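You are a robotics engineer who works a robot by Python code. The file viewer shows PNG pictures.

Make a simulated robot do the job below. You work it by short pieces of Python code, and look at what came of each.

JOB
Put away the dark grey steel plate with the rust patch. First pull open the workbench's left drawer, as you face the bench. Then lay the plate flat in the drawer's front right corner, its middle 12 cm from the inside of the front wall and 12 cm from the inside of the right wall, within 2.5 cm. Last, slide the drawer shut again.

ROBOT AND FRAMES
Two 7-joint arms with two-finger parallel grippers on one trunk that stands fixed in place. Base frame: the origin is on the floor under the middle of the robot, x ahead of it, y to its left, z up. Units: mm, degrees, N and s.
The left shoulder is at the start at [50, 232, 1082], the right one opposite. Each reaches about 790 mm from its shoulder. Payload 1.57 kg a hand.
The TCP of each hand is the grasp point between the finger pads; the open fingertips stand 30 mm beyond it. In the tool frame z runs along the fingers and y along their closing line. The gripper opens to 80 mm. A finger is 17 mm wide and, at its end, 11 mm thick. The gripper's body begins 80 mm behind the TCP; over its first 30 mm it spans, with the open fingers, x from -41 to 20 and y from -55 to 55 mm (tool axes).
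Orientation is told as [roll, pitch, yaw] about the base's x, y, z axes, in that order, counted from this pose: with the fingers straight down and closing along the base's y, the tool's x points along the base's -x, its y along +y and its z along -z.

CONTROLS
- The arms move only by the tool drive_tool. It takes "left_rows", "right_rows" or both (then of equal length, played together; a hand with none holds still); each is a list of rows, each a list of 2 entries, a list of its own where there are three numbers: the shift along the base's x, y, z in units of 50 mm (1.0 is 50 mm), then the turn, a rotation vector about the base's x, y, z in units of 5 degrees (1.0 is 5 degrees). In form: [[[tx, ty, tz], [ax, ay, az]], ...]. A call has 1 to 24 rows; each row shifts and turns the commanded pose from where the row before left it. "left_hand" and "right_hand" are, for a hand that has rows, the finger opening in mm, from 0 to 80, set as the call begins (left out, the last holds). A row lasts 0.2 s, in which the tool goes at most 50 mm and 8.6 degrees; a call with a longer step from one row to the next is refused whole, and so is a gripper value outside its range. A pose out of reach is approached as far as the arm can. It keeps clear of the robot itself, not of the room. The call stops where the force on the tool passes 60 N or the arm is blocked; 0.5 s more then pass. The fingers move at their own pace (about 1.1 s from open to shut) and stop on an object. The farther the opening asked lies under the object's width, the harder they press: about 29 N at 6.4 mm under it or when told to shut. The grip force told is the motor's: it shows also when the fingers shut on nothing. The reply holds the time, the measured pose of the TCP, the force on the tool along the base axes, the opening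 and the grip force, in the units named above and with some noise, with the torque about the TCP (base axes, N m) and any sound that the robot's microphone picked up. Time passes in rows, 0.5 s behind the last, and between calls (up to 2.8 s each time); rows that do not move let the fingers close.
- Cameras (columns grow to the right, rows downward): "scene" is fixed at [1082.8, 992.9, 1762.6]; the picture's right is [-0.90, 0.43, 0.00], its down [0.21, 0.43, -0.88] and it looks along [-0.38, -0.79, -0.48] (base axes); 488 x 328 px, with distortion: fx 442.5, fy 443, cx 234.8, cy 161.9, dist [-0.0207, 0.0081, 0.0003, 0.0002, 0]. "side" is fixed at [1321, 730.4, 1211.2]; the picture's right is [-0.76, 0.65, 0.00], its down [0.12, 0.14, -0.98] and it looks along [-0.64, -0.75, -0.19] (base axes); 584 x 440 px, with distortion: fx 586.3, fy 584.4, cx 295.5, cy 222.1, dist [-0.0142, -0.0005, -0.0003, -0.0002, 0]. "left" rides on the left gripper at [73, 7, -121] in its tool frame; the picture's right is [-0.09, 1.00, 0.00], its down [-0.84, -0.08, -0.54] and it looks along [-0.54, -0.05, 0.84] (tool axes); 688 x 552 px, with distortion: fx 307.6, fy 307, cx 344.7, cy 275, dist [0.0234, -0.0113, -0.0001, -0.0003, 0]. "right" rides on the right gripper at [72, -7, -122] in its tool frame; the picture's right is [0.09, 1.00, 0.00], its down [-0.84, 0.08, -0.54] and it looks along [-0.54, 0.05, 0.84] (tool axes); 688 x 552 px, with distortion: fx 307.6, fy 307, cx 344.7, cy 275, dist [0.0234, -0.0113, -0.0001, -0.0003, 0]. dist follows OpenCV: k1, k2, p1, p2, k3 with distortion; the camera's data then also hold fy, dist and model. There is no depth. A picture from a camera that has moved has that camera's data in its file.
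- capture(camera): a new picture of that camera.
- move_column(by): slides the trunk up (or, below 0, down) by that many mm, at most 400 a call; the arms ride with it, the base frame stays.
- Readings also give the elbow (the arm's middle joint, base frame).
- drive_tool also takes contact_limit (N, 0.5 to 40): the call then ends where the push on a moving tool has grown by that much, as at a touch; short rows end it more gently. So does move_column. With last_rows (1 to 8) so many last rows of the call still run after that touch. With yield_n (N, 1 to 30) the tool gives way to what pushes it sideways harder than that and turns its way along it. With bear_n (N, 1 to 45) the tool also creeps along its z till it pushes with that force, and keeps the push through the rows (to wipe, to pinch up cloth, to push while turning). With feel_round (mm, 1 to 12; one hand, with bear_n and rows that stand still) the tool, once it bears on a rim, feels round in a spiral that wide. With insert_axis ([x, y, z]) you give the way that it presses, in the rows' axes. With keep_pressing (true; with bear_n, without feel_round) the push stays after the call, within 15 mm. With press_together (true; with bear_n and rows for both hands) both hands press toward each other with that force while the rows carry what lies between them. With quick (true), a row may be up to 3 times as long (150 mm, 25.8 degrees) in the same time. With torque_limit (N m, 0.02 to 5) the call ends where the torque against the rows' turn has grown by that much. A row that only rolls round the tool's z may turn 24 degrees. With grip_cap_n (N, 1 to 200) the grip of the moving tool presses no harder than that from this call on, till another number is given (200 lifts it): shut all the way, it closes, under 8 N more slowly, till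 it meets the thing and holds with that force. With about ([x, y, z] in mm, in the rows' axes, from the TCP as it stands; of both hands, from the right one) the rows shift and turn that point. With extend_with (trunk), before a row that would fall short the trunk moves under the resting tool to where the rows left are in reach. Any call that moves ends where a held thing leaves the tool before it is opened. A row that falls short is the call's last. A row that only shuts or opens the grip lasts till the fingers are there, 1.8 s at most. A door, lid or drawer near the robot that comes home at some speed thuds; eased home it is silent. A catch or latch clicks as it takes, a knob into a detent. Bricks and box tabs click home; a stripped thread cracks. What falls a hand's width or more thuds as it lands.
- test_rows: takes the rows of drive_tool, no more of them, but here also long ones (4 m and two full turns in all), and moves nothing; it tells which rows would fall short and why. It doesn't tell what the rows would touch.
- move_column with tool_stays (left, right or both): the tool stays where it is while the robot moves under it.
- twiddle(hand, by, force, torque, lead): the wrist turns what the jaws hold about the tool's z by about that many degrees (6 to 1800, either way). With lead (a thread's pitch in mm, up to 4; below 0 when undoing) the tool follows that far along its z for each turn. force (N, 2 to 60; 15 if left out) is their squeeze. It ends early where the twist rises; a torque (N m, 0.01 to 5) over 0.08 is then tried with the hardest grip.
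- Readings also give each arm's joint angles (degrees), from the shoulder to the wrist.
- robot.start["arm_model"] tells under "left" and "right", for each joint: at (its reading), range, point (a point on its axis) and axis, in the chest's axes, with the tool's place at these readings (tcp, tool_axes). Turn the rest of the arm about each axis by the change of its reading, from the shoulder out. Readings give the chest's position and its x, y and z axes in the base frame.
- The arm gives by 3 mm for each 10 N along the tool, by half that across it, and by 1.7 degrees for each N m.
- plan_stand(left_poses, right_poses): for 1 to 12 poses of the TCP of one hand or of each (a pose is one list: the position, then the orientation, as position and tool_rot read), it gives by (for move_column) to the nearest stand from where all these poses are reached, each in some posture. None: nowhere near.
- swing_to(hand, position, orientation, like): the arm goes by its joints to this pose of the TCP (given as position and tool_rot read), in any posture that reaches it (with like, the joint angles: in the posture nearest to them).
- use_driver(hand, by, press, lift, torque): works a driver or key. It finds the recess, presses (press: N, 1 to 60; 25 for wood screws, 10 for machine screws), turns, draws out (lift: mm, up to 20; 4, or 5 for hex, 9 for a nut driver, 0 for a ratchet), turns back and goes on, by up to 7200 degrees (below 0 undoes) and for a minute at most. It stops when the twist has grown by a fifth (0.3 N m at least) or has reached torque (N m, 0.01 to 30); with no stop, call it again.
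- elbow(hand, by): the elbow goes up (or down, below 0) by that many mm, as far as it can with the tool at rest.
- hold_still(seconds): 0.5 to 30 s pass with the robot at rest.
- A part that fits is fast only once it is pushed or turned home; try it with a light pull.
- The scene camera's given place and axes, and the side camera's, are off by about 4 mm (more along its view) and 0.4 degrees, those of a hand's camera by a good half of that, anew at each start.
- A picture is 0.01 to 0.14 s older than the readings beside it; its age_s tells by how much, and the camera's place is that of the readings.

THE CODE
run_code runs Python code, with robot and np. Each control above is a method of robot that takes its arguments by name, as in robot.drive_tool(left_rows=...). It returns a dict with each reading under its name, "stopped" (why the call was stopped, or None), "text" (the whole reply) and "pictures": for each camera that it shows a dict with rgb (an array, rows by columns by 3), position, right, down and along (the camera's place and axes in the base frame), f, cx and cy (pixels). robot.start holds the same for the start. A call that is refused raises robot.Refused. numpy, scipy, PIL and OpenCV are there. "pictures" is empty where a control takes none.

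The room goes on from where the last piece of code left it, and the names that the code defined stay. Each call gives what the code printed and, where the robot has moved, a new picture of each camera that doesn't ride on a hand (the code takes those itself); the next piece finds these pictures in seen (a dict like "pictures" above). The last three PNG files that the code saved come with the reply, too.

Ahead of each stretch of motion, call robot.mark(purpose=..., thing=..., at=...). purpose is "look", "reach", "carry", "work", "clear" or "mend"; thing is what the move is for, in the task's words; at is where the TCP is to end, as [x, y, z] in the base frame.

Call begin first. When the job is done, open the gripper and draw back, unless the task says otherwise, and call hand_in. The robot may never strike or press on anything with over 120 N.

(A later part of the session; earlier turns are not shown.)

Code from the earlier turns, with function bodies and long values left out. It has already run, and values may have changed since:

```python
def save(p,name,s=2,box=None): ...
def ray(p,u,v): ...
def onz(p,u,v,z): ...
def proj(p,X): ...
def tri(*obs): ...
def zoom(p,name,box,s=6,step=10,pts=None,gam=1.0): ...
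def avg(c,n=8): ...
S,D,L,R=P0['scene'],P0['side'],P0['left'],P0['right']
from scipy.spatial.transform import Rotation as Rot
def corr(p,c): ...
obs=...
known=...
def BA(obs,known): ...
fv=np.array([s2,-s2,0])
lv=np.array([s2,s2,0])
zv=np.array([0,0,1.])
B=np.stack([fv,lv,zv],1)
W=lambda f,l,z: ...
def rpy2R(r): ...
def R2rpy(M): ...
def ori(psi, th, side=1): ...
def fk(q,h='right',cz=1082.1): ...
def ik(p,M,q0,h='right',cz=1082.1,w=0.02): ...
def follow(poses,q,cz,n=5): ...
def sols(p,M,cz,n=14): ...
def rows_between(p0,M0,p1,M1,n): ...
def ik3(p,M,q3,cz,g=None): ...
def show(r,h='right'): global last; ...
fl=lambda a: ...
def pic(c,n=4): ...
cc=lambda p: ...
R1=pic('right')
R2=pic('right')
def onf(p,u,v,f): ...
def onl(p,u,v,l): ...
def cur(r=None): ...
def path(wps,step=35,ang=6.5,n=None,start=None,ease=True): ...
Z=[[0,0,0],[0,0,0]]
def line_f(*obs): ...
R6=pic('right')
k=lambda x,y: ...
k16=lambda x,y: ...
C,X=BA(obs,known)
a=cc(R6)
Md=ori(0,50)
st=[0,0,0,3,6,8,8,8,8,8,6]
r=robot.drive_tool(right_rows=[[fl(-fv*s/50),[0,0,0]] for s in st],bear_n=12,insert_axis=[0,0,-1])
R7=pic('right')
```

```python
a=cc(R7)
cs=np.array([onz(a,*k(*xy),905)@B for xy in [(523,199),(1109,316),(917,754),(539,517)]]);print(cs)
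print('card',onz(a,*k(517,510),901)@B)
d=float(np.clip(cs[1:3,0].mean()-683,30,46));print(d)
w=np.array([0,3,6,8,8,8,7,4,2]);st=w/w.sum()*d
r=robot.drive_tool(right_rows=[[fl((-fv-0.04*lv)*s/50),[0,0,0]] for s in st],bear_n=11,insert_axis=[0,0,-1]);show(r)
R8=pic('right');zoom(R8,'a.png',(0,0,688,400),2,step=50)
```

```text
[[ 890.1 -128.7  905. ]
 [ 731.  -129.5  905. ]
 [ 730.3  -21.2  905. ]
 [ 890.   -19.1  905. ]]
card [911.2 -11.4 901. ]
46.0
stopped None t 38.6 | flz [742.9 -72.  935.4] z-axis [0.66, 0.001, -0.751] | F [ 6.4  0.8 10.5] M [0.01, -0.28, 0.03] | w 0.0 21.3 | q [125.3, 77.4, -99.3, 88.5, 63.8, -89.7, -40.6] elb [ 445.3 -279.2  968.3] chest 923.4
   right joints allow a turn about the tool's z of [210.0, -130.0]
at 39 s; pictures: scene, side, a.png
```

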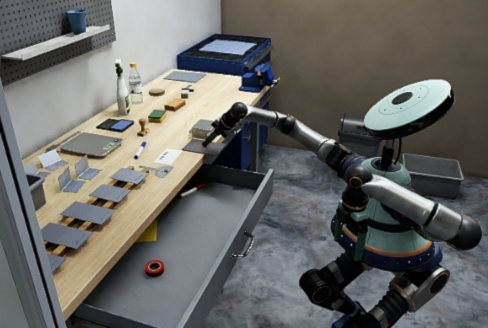

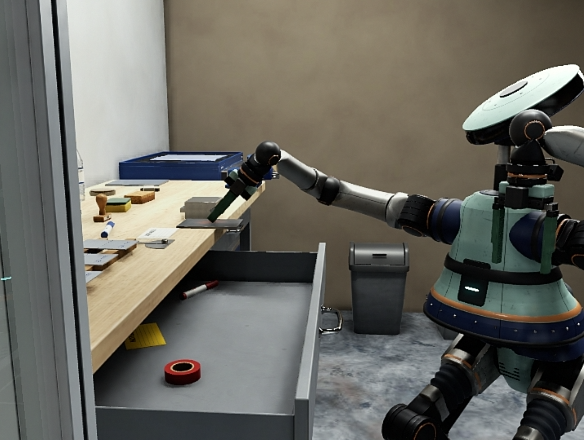

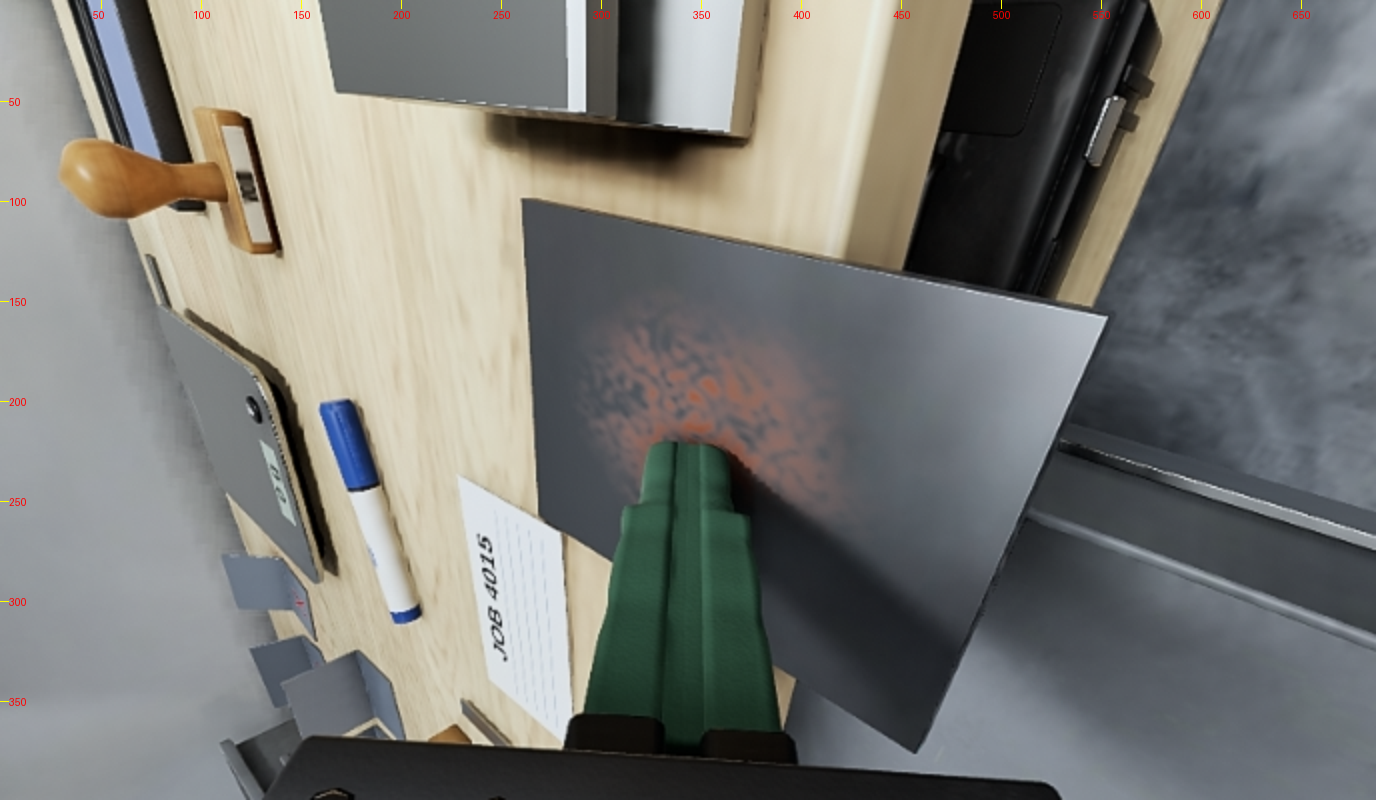

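```python
a=cc(R8)
cs=np.array([onz(a,*k(*xy),905)@B for xy in [(522,199),(1107,317),(916,754),(538,517)]]);print(cs,cs.mean(0))
lc=cs[:,1].mean()
A_=(W(728,-74,968),ori(0,47))
wps=[(W(662,lc,966),ori(0,35)),(W(654,lc,932),ori(0,20)),(W(678,lc,917),ori(0,9)),(W(700,lc,913),ori(0,4))]
rows1=path([(W(743,-72.5,948),ori(0,49)),A_],step=14)
t=robot.test_rows(right_rows=rows1+path(wps,step=22,ang=5,start=A_))['text'];print(t)
if 'every' in t:
    robot.mark(purpose='reach',thing="dark grey steel plate with the rust patch",at=fl(wps[-1][0]))
    r=robot.drive_tool(right_rows=rows1);show(r)
    r=robot.drive_tool(right_rows=path(wps,step=20,ang=4.5),right_hand=56);show(r)
R9=pic('right');zoom(R9,'a.png',(0,0,688,450),2,step=50)
zoom(pic('side'),'b.png',(150,170,350,290),6,step=10,gam=.7)
```

```text
[[ 844.8 -127.8  905. ]
 [ 685.  -128.7  905. ]
 [ 684.1  -19.6  905. ]
 [ 844.8  -17.6  905. ]] [764.7 -73.4 905. ]
every row is in reach
stopped None t 39.8 | flz [726.3 -78.6 959.8] z-axis [0.668, -0.001, -0.744] | F [-0.1  0.4  1.2] M [0.0, 0.0, 0.02] | w 0.0 21.6 | q [127.7, 77.4, -96.8, 90.7, 63.7, -94.9, -40.9] elb [ 446.7 -280.2  970.6] chest 923.4
   right joints allow a turn about the tool's z of [210.0, -130.0]
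stopped None t 42.6 | flz [700.3 -72.4 912.3] z-axis [0.997, -0.004, -0.075] | F [ 0.1  1.7 -0.4] M [-0.03, -0.01, 0.02] | w 56.2 0.1 | q [111.8, 95.6, -109.2, 126.2, 5.0, -76.5, -4.6] elb [ 404.  -342.9  912.4] chest 923.4
   right joints allow a turn about the tool's z of [180.0, -170.0]
at 43 s; pictures: scene, side, a.png, b.png
```

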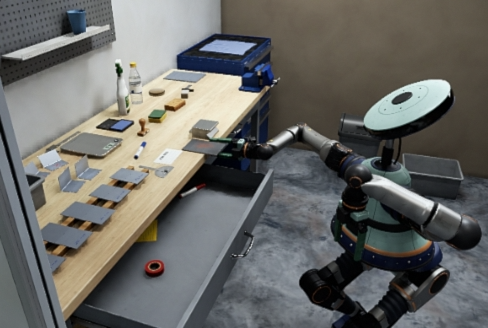

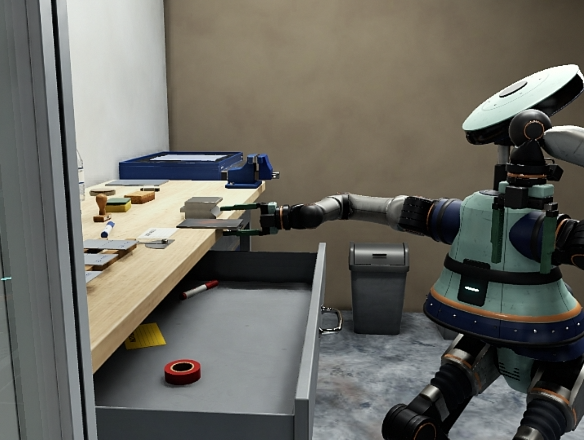

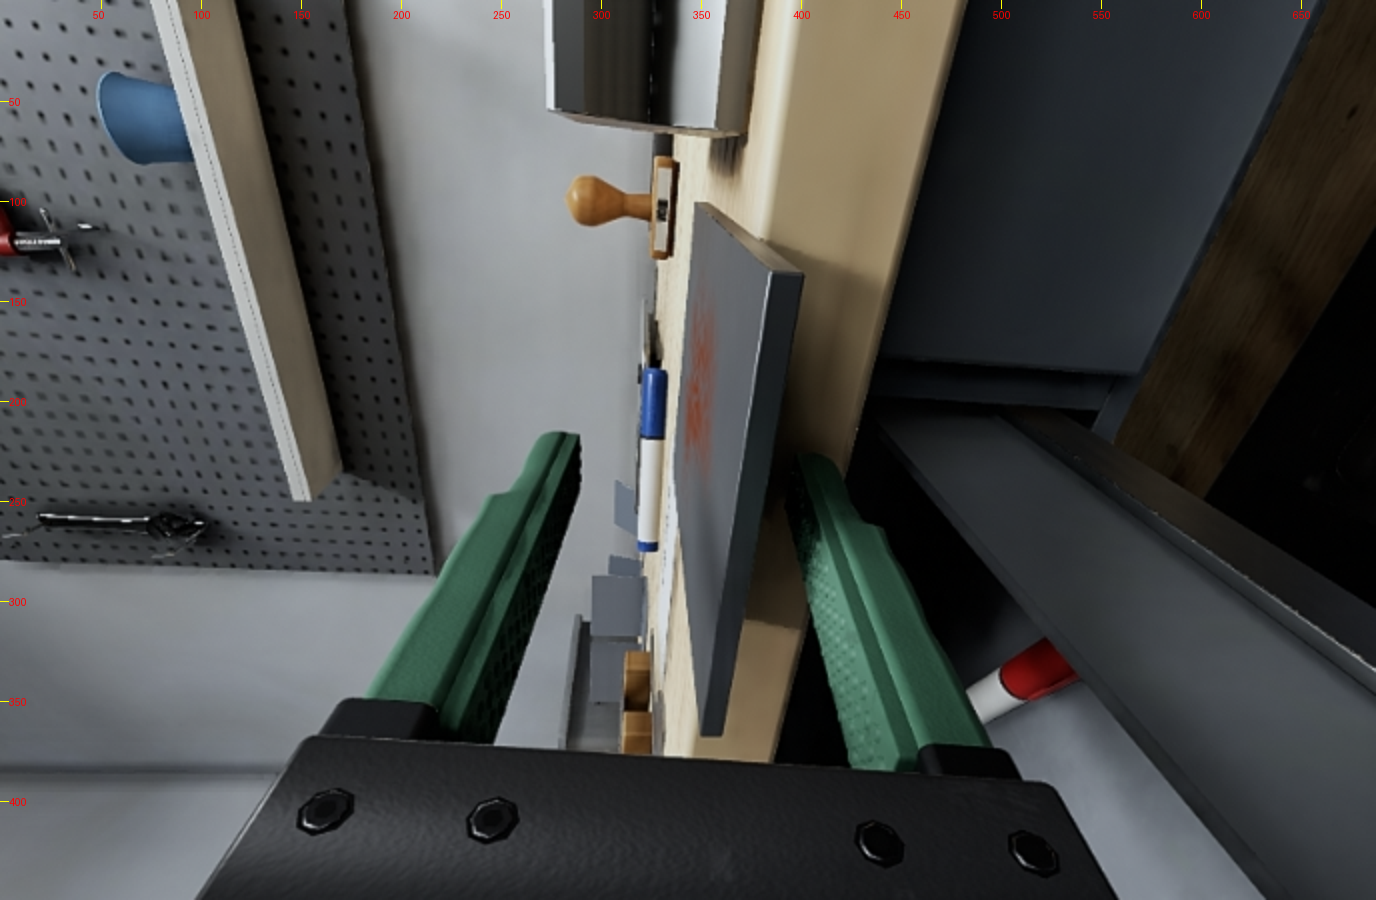

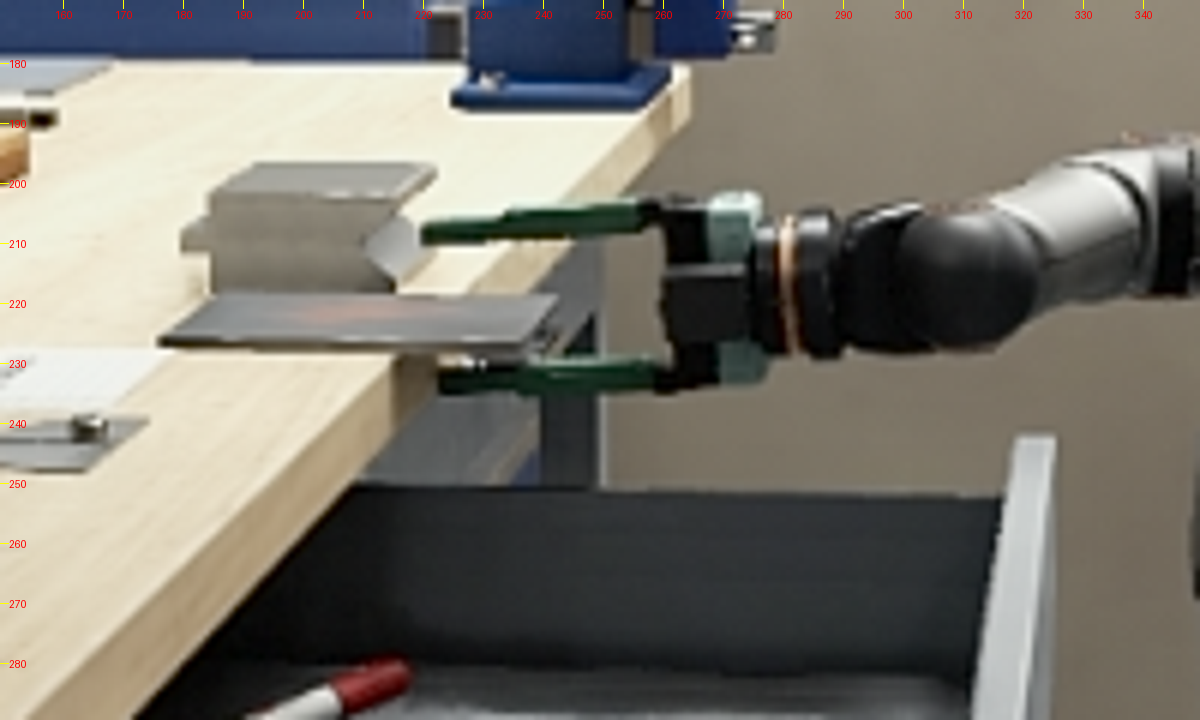

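```python
a=cc(R9);a8=cc(R8)
print(tri((a,*k(772,272)),(a8,*k(1107,317)))[0]@B,onf(a,*k(803,273),685)@B,onf(a,*k(772,272),685)@B,tri((a,*k(701,735)),(a8,*k(916,754)))[0]@B)
r=robot.drive_tool(right_rows=[Z],right_hand=0);show(r)
if 1<r['right_gripper_width']<8:
    robot.mark(purpose='carry',thing="dark grey steel plate with the rust patch",at=fl(W(610,62,840)))
    r=robot.drive_tool(right_rows=path([(W(699,-72,926),ori(0,5)),(W(680,-60,962),ori(0,11))],step=12,ang=3));show(r)
R10=pic('right');zoom(R10,'a.png',(0,0,688,450),2,step=50)
D10=pic('side');zoom(D10,'b.png',(150,170,350,290),6,step=10,gam=.7)
S10=pic('scene');zoom(S10,'c.png',(160,110,280,200),9,step=10,gam=.7)
```

```text
[ 685.  -129.2  905.3] [ 685.  -130.   900.2] [ 685.  -129.7  905.2] [684.2 -20.3 905.3]
stopped None t 44.7 | flz [700.7 -71.3 913.9] z-axis [0.997, -0.004, -0.075] | F [-1.2 -0.5 -1.3] M [0.06, -0.01, -0.04] | w 6.1 28.9 | q [111.8, 95.5, -109.0, 126.1, 5.2, -76.4, -4.6] elb [ 403.5 -341.7  913.2] chest 923.3
   left_mean force [-0.06, 0.1, -0.05]
   right_mean force [-0.4, 0.43, -0.56]
   right joints allow a turn about the tool's z of [180.0, -170.0]
stopped None t 46.4 | flz [681.5 -60.5 961.3] z-axis [0.979, 0.0, -0.204] | F [ 0.2 -0.9 -8.4] M [0.04, 0.5, 0.03] | w 6.1 28.8 | q [117.9, 91.6, -99.0, 126.9, 24.5, -85.5, -16.8] elb [ 417.2 -327.   923.3] chest 922.6
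   right joints allow a turn about the tool's z of [190.0, -150.0]
at 46 s; pictures: scene, side, a.png, b.png, c.png
```

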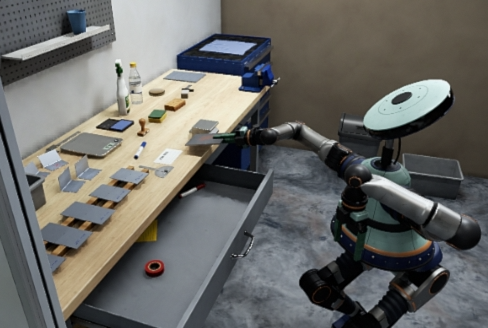

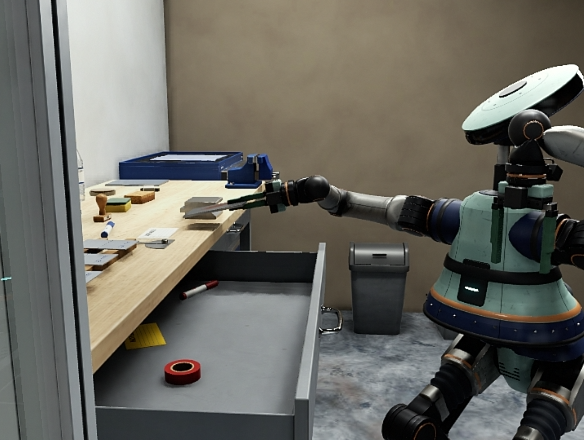

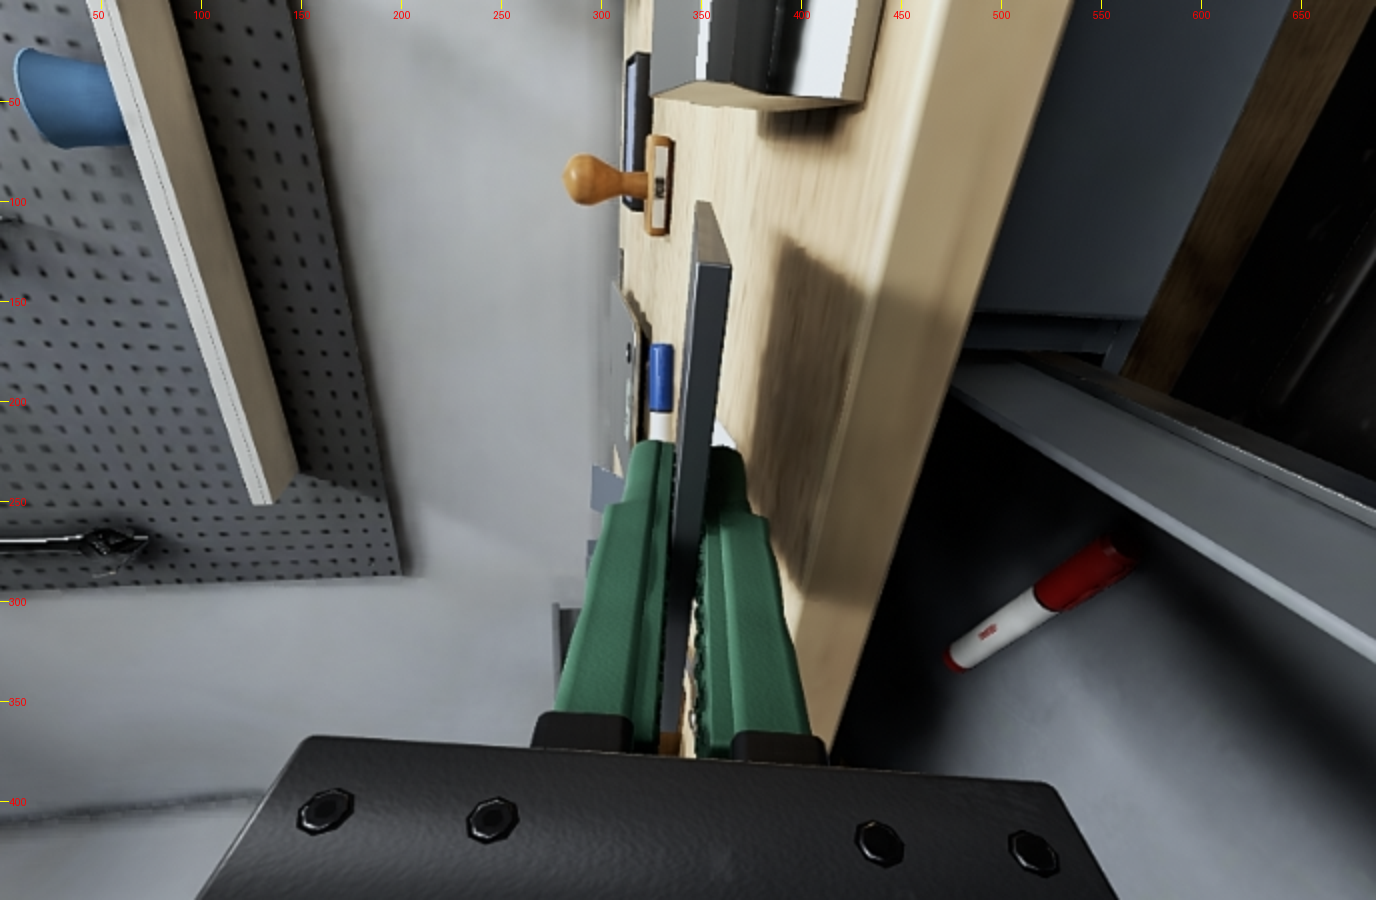

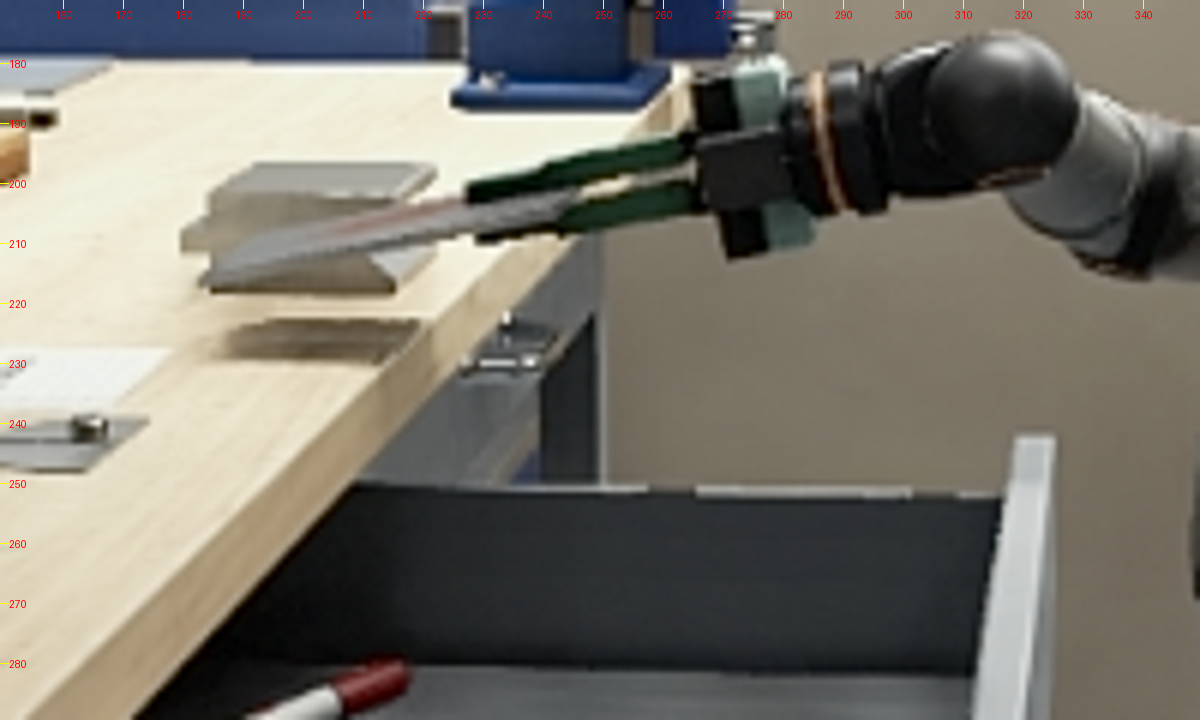

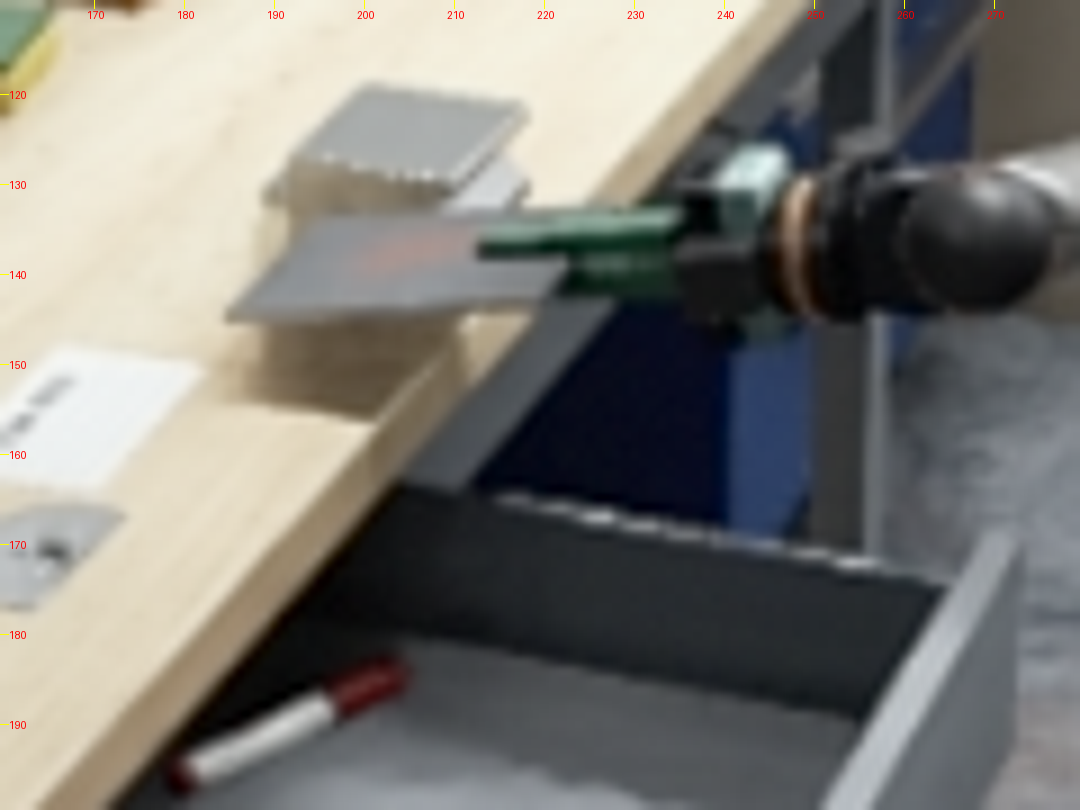

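```python
a6,a8,a10,s,d=cc(R6),cc(R8),cc(R10),cc(S10),cc(D10)
wt=line_f((a6,*k(1070,468)),(a6,*k(1370,568)),(a8,*k(1040,520)),(a8,*k(1370,640)),(a10,*k(1150,514)),(a10,*k(1370,653)),(s,226,166.8),(s,254,172),(d,240,250.7),(d,285,251.5));print('wall top',wt)
lw=wt[0]+2
print('floor',[onl(p,u,v,lw)@B for p,u,v in [(s,200,179),(s,222,183),(s,250,188),(d,210,280.2),(d,250,281.3),(d,305,282.3)]])
x,e=tri((s,269,168),(d,318.5,242));print('front inner top R',x@B,e)
print('front inner top',onz(d,295,399,856)@B,onz(d,318.5,242,856)@B,'outer',onz(d,308,399,856)@B,onz(d,325.2,242,856)@B)
print('marker',tri((a10,*k(955,660)),(s,179,195.5),(d,182,296))[0]@B,tri((a6,*k(1050,523)),(s,204,183.5),(d,215.5,281))[0]@B)
g=np.array(last['right_joint angles'])
def by_far(ff,zf,th,l=60,psi=0):
    M=ori(psi,th);return W(ff,l,zf)-M@np.array([3,2.5,144]),M
for p,M in [by_far(745,925,25,20),by_far(712,895,36),by_far(712,830,42),by_far(712,746,42)]:
    for q3 in (-90,-110):
        q,e=ik3(p,M,q3,922,g);pts=fk(q,cz=922)[2];print(p@B,q,round(e,1),pts[3]@B,pts[5]@B)
```

```text
wall top [-60.8 830.4]
floor [array([779.1, -58.8, 746.8]), array([674.5, -58.8, 747.7]), array([546.3, -58.8, 749.2]), array([765.2, -58.8, 745.9]), array([654.8, -58.8, 745.1]), array([504.9, -58.8, 745.6])]
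front inner top R [469.5 -71.  855.5] [0.0, 0.0]
front inner top [467.4 793.3 856. ] [469.5 -68.7 856. ] outer [451.3 792.1 856. ] [451.6 -70.  856. ]
marker [798.  109.2 756.8] [739.   -9.4 759.9]
[615.5  23.  988.1] [ 120.1   69.4  -90.   122.7   46.3 -108.   -11.3] 0.0 [ 464.2 -244.1  983.3] [ 425.2   23.  1076.9]
[615.5  23.  988.1] [ 137.6   68.3 -110.   122.7   50.8 -103.1   -6.8] 0.0 [ 451.8 -253.6 1010.6] [ 425.2   23.  1076.9]
[597.   63.  981.7] [ 121.7   59.8  -90.   114.    59.1 -111.1   -7.3] 0.0 [ 471.8 -202.2 1008.9] [ 427.1   63.  1105.1]
[597.   63.  981.7] [ 138.2   58.3 -110.   114.    65.8 -103.2   -3.1] 0.0 [ 453.8 -214.9 1044.5] [ 427.1   63.  1105.1]
[606.7  63.  928.2] [ 115.1   62.7  -90.   114.2   60.1 -107.    -5.6] 0.0 [ 475.9 -209.5  986.8] [ 450.6   63.  1068.7]
[606.7  63.  928.2] [ 131.7   61.3 -110.   114.2   65.9  -99.8   -1.8] 0.0 [ 462.3 -218.5 1021.8] [ 450.6   63.  1068.7]
[606.7  63.  844.2] [ 101.3   66.3  -90.   120.6   50.8 -101.7    1.6] 0.0 [ 479.2 -218.9  948.9] [450.6  63.  984.7]
[606.7  63.  844.2] [ 118.5   65.  -110.   120.6   55.5  -95.8    6.1] 0.0 [ 472.8 -221.8  983.4] [450.6  63.  984.7]
at 46 s; pictures: none, as the robot has not moved
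```

```python
wps=[by_far(748,934,24,15),by_far(714,895,35,58),by_far(714,830,40,61),by_far(714,762,41,61)]
rows=path(wps,step=17,ang=3.2)
def sim(rows,pt):
    p,M=cur();out=[]
    for t,a in rows:
        p=p+np.array(t)*50;M=Rot.from_rotvec(np.radians(np.array(a)*5)).as_matrix()@M;out.append((p+M@np.array(pt))@B)
    return np.array(out)
print(sim(rows,[3,2.5,144]))
t=robot.test_rows(right_rows=rows)['text'];print(t)
if 'every' in t:
    robot.mark(purpose='carry',thing="dark grey steel plate with the rust patch",at=fl(by_far(714,746,41,61)[0]))
    r=robot.drive_tool(right_rows=rows);show(r)
R11=pic('right');zoom(R11,'a.png',(0,0,688,552),1.6,step=50,gam=.7)
D11=pic('side');zoom(D11,'b.png',(160,180,360,330),6,step=10,gam=.7)
S11=pic('scene');zoom(S11,'c.png',(160,110,300,230),8,step=10,gam=.7)
```

```text
[[815.  -57.3 932.6]
 [801.7 -44.9 937.2]
 [789.1 -32.5 939.9]
 [777.2 -20.  940.6]
 [766.1  -7.6 939.7]
 [755.8   4.8 937.2]
 [746.1  17.3 932.6]
 [734.7  32.5 923.3]
 [723.8  47.6 911.7]
 [715.5  57.1 898.8]
 [713.2  59.1 885.1]
 [713.9  60.3 865. ]
 [714.5  60.9 842.3]
 [714.1  61.  822.8]
 [714.3  61.  805.5]
 [714.4  61.  788.1]
 [714.2  61.  770.7]
 [714.   61.  762. ]]
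every row is in reach
stopped None t 50.4 | flz [604.9  63.4 858.6] z-axis [0.769, 0.004, -0.639] | F [-0.1 -0.2 -8. ] M [0.04, 0.36, -0.02] | w 6.1 28.5 | q [113.4, 65.6, -102.1, 121.6, 52.7, -99.5, 4.2] elb [ 475.7 -218.4  973.8] chest 922.8
   right joints allow a turn about the tool's z of [170.0, -180.0]
at 50 s; pictures: scene, side, a.png, b.png, c.png
```

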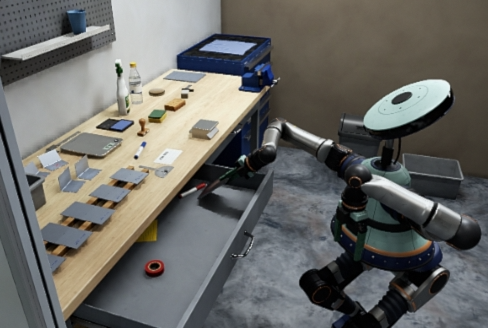

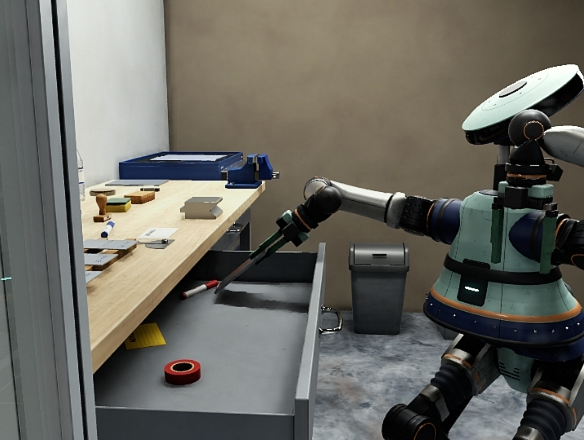

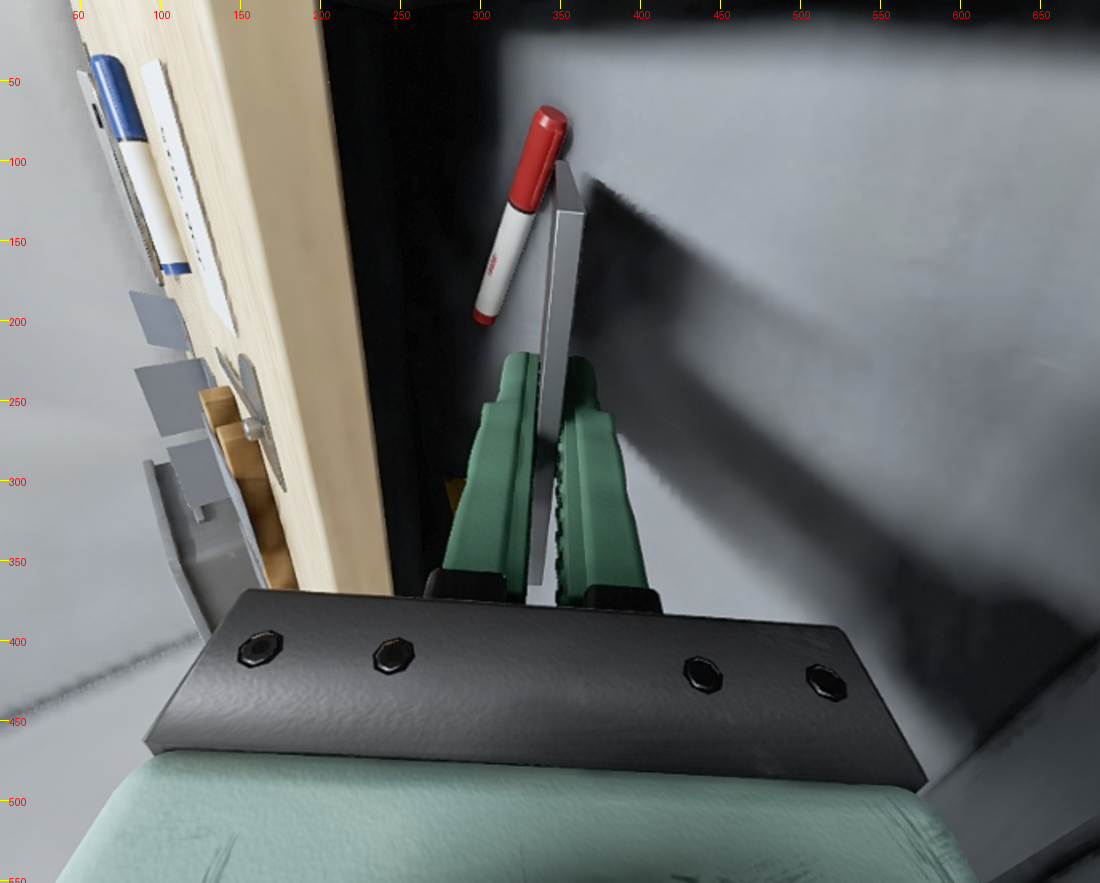

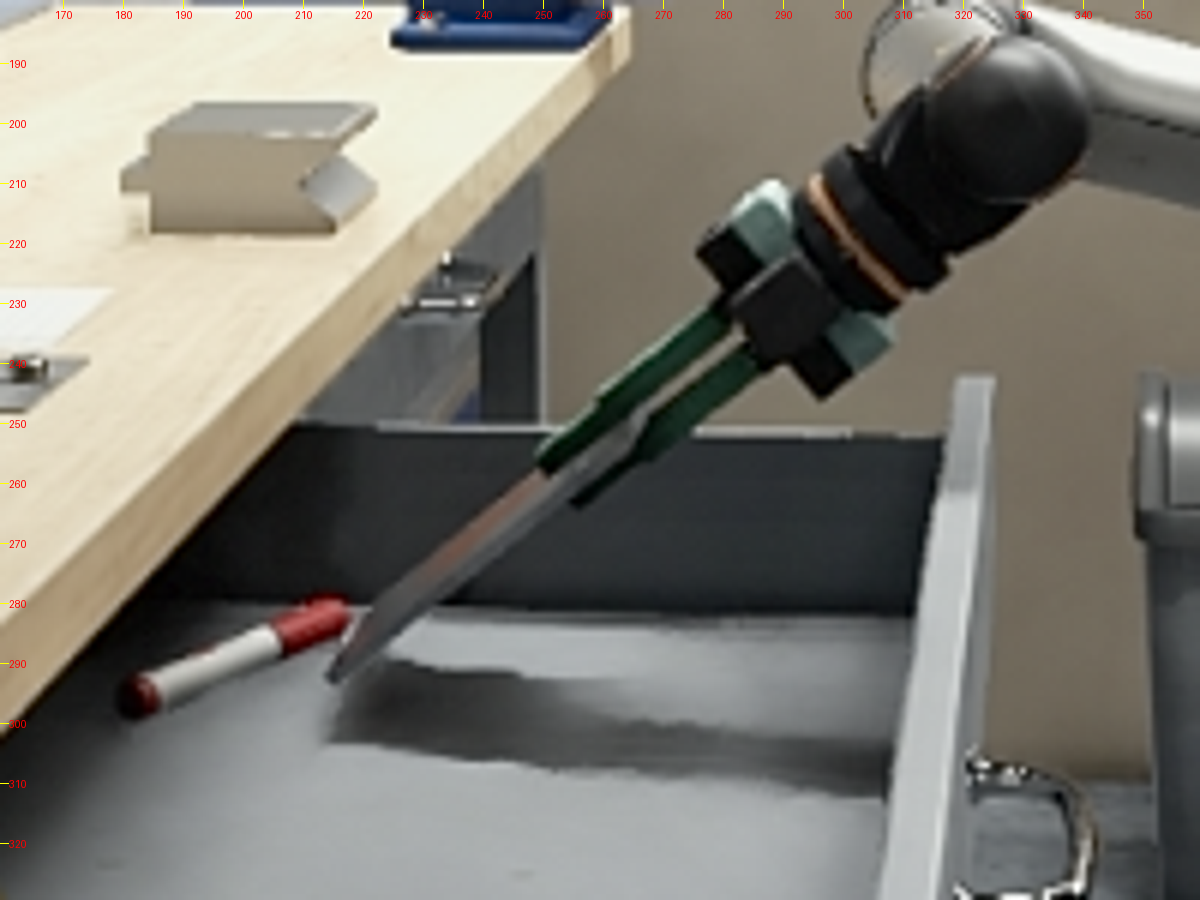

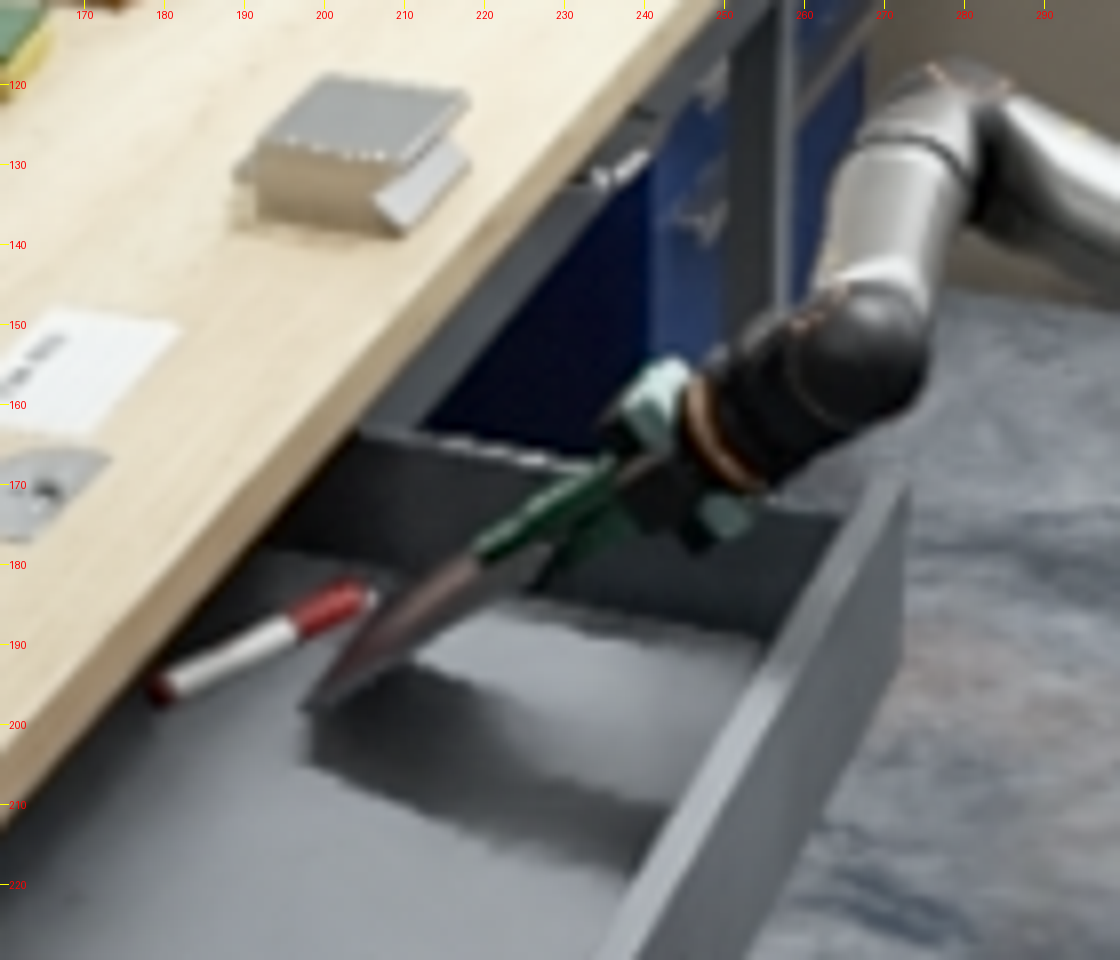

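```python
rows=[[fl(-zv*2.2/50),fl(lv*0.12/5)]]*11
r=robot.drive_tool(right_rows=rows,contact_limit=3);show(r)
p,M=cur();far=(p+M@[3,2.5,144])@B;print('far',far)
R12=pic('right');zoom(R12,'a.png',(488,330,688,552),5,step=20,gam=.5)
D12=pic('side');zoom(D12,'b.png',(160,180,360,330),6,step=10,gam=.7)
zoom(R12,'c.png',(250,0,688,200),3,step=20,gam=.4)
```

```text
stopped stopped in row 10 (right hand): the force on the tool changed by as much as was asked; the commanded pose now lies on the row's line, as far along as the tool got t 53.0 | flz [604.4  64.5 841.3] z-axis [0.762, 0.002, -0.648] | F [-0.4  1.  -5.8] M [-0.01, 0.21, 0.01] | w 6.1 29.5 | q [111.2, 65.8, -102.6, 121.8, 51.6, -98.4, 5.3] elb [ 479.6 -226.3  969.2] chest 922.8
   right joints allow a turn about the tool's z of [170.0, -190.0]
   stopped in row 10 (right hand) the force on the tool changed by as much as was asked; the commanded pose now lies on the row's line, as far along as the tool got
far [712.5  61.7 746.1]
at 53 s; pictures: scene, side, a.png, b.png, c.png
```

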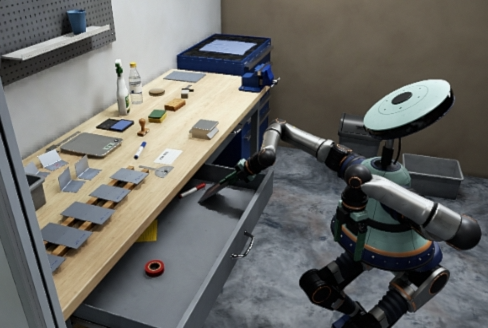

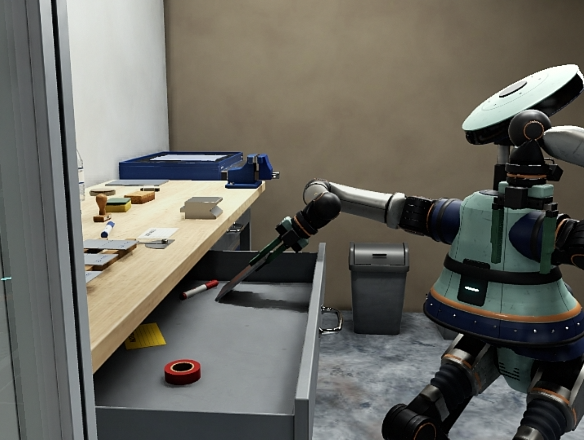

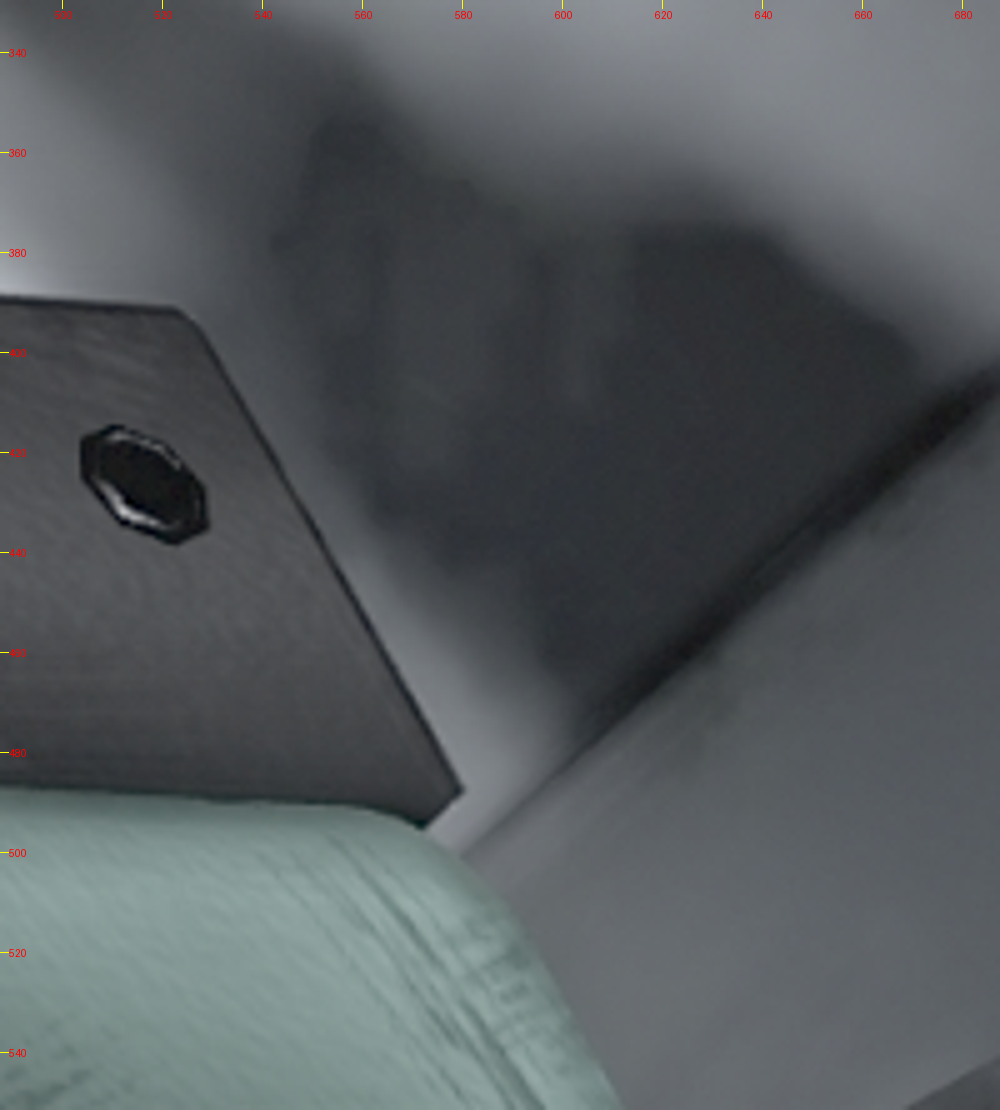

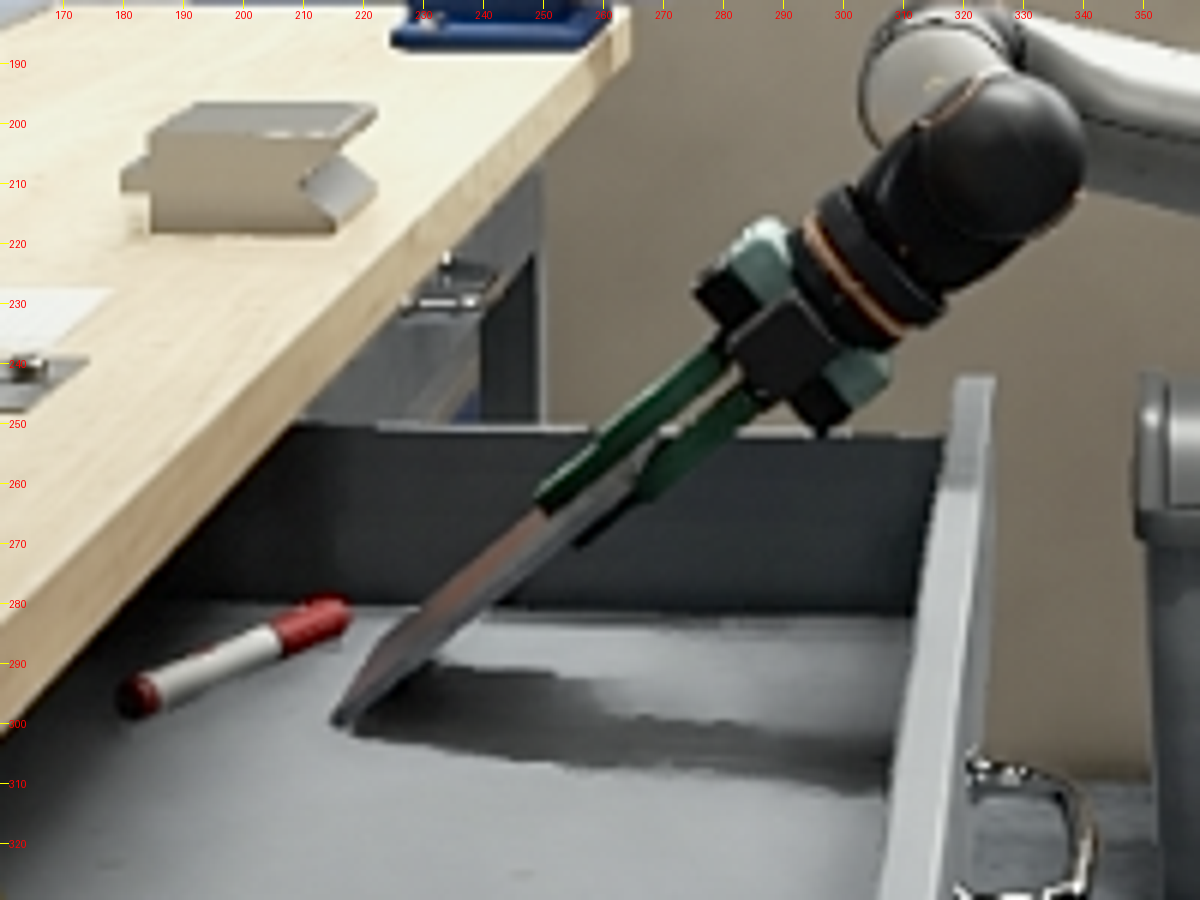

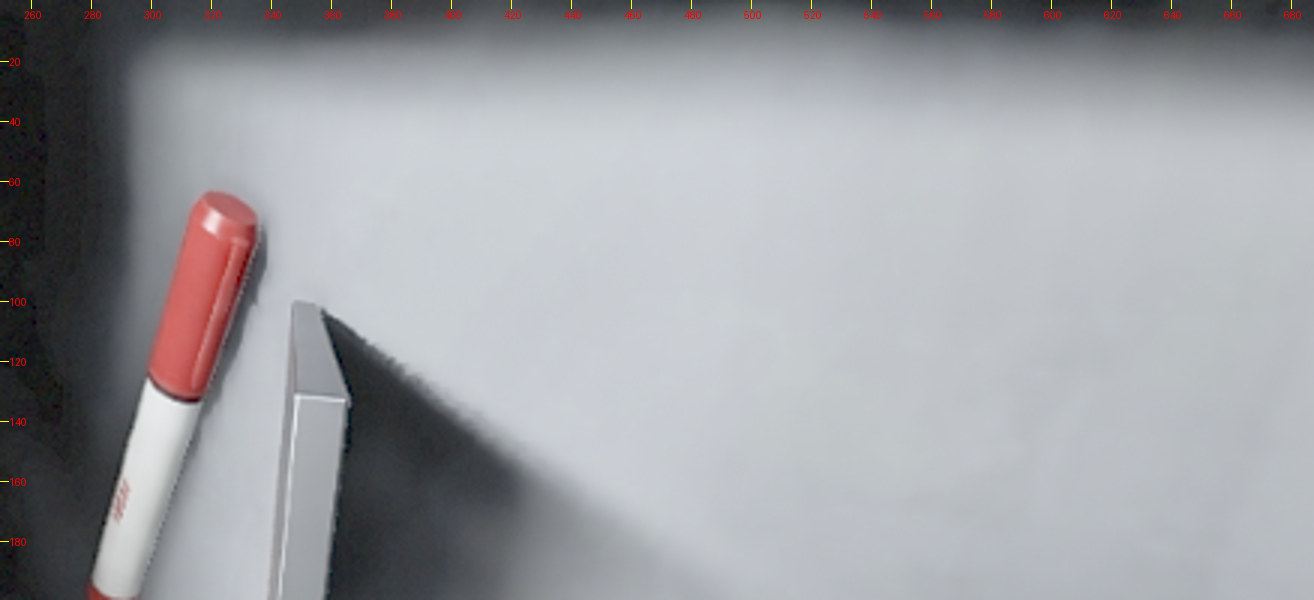

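```python
a=cc(R12);print('front wall foot',onz(a,582,499.5,746)@B,onz(a,686,411,746)@B,'top',onz(a,680,545,856)@B)
r=robot.drive_tool(right_rows=[Z],right_hand=80);show(r)
R13=pic('right');zoom(R13,'a.png',(200,0,688,450),2.2,step=20,gam=.6)
D13=pic('side');zoom(D13,'b.png',(160,180,360,330),6,step=10,gam=.7)
```

```text
front wall foot [473.1 192.3 746. ] [472.7 102.  746. ] top [484.8  61.  856. ]
stopped None t 54.1 | flz [604.4  64.1 841.5] z-axis [0.76, 0.006, -0.649] | F [ 0.   0.1 -4.4] M [-0.01, -0.13, -0.01] | w 79.9 1.2 | q [111.0, 66.0, -102.5, 121.8, 51.5, -98.1, 5.4] elb [ 474.4 -219.3  966.6] chest 922.8
   left_mean force [-0.09, -0.1, -0.25]
   right_mean force [-0.66, 0.89, -3.98]
   right joints allow a turn about the tool's z of [170.0, -190.0]
at 54 s; pictures: scene, side, a.png, b.png
```

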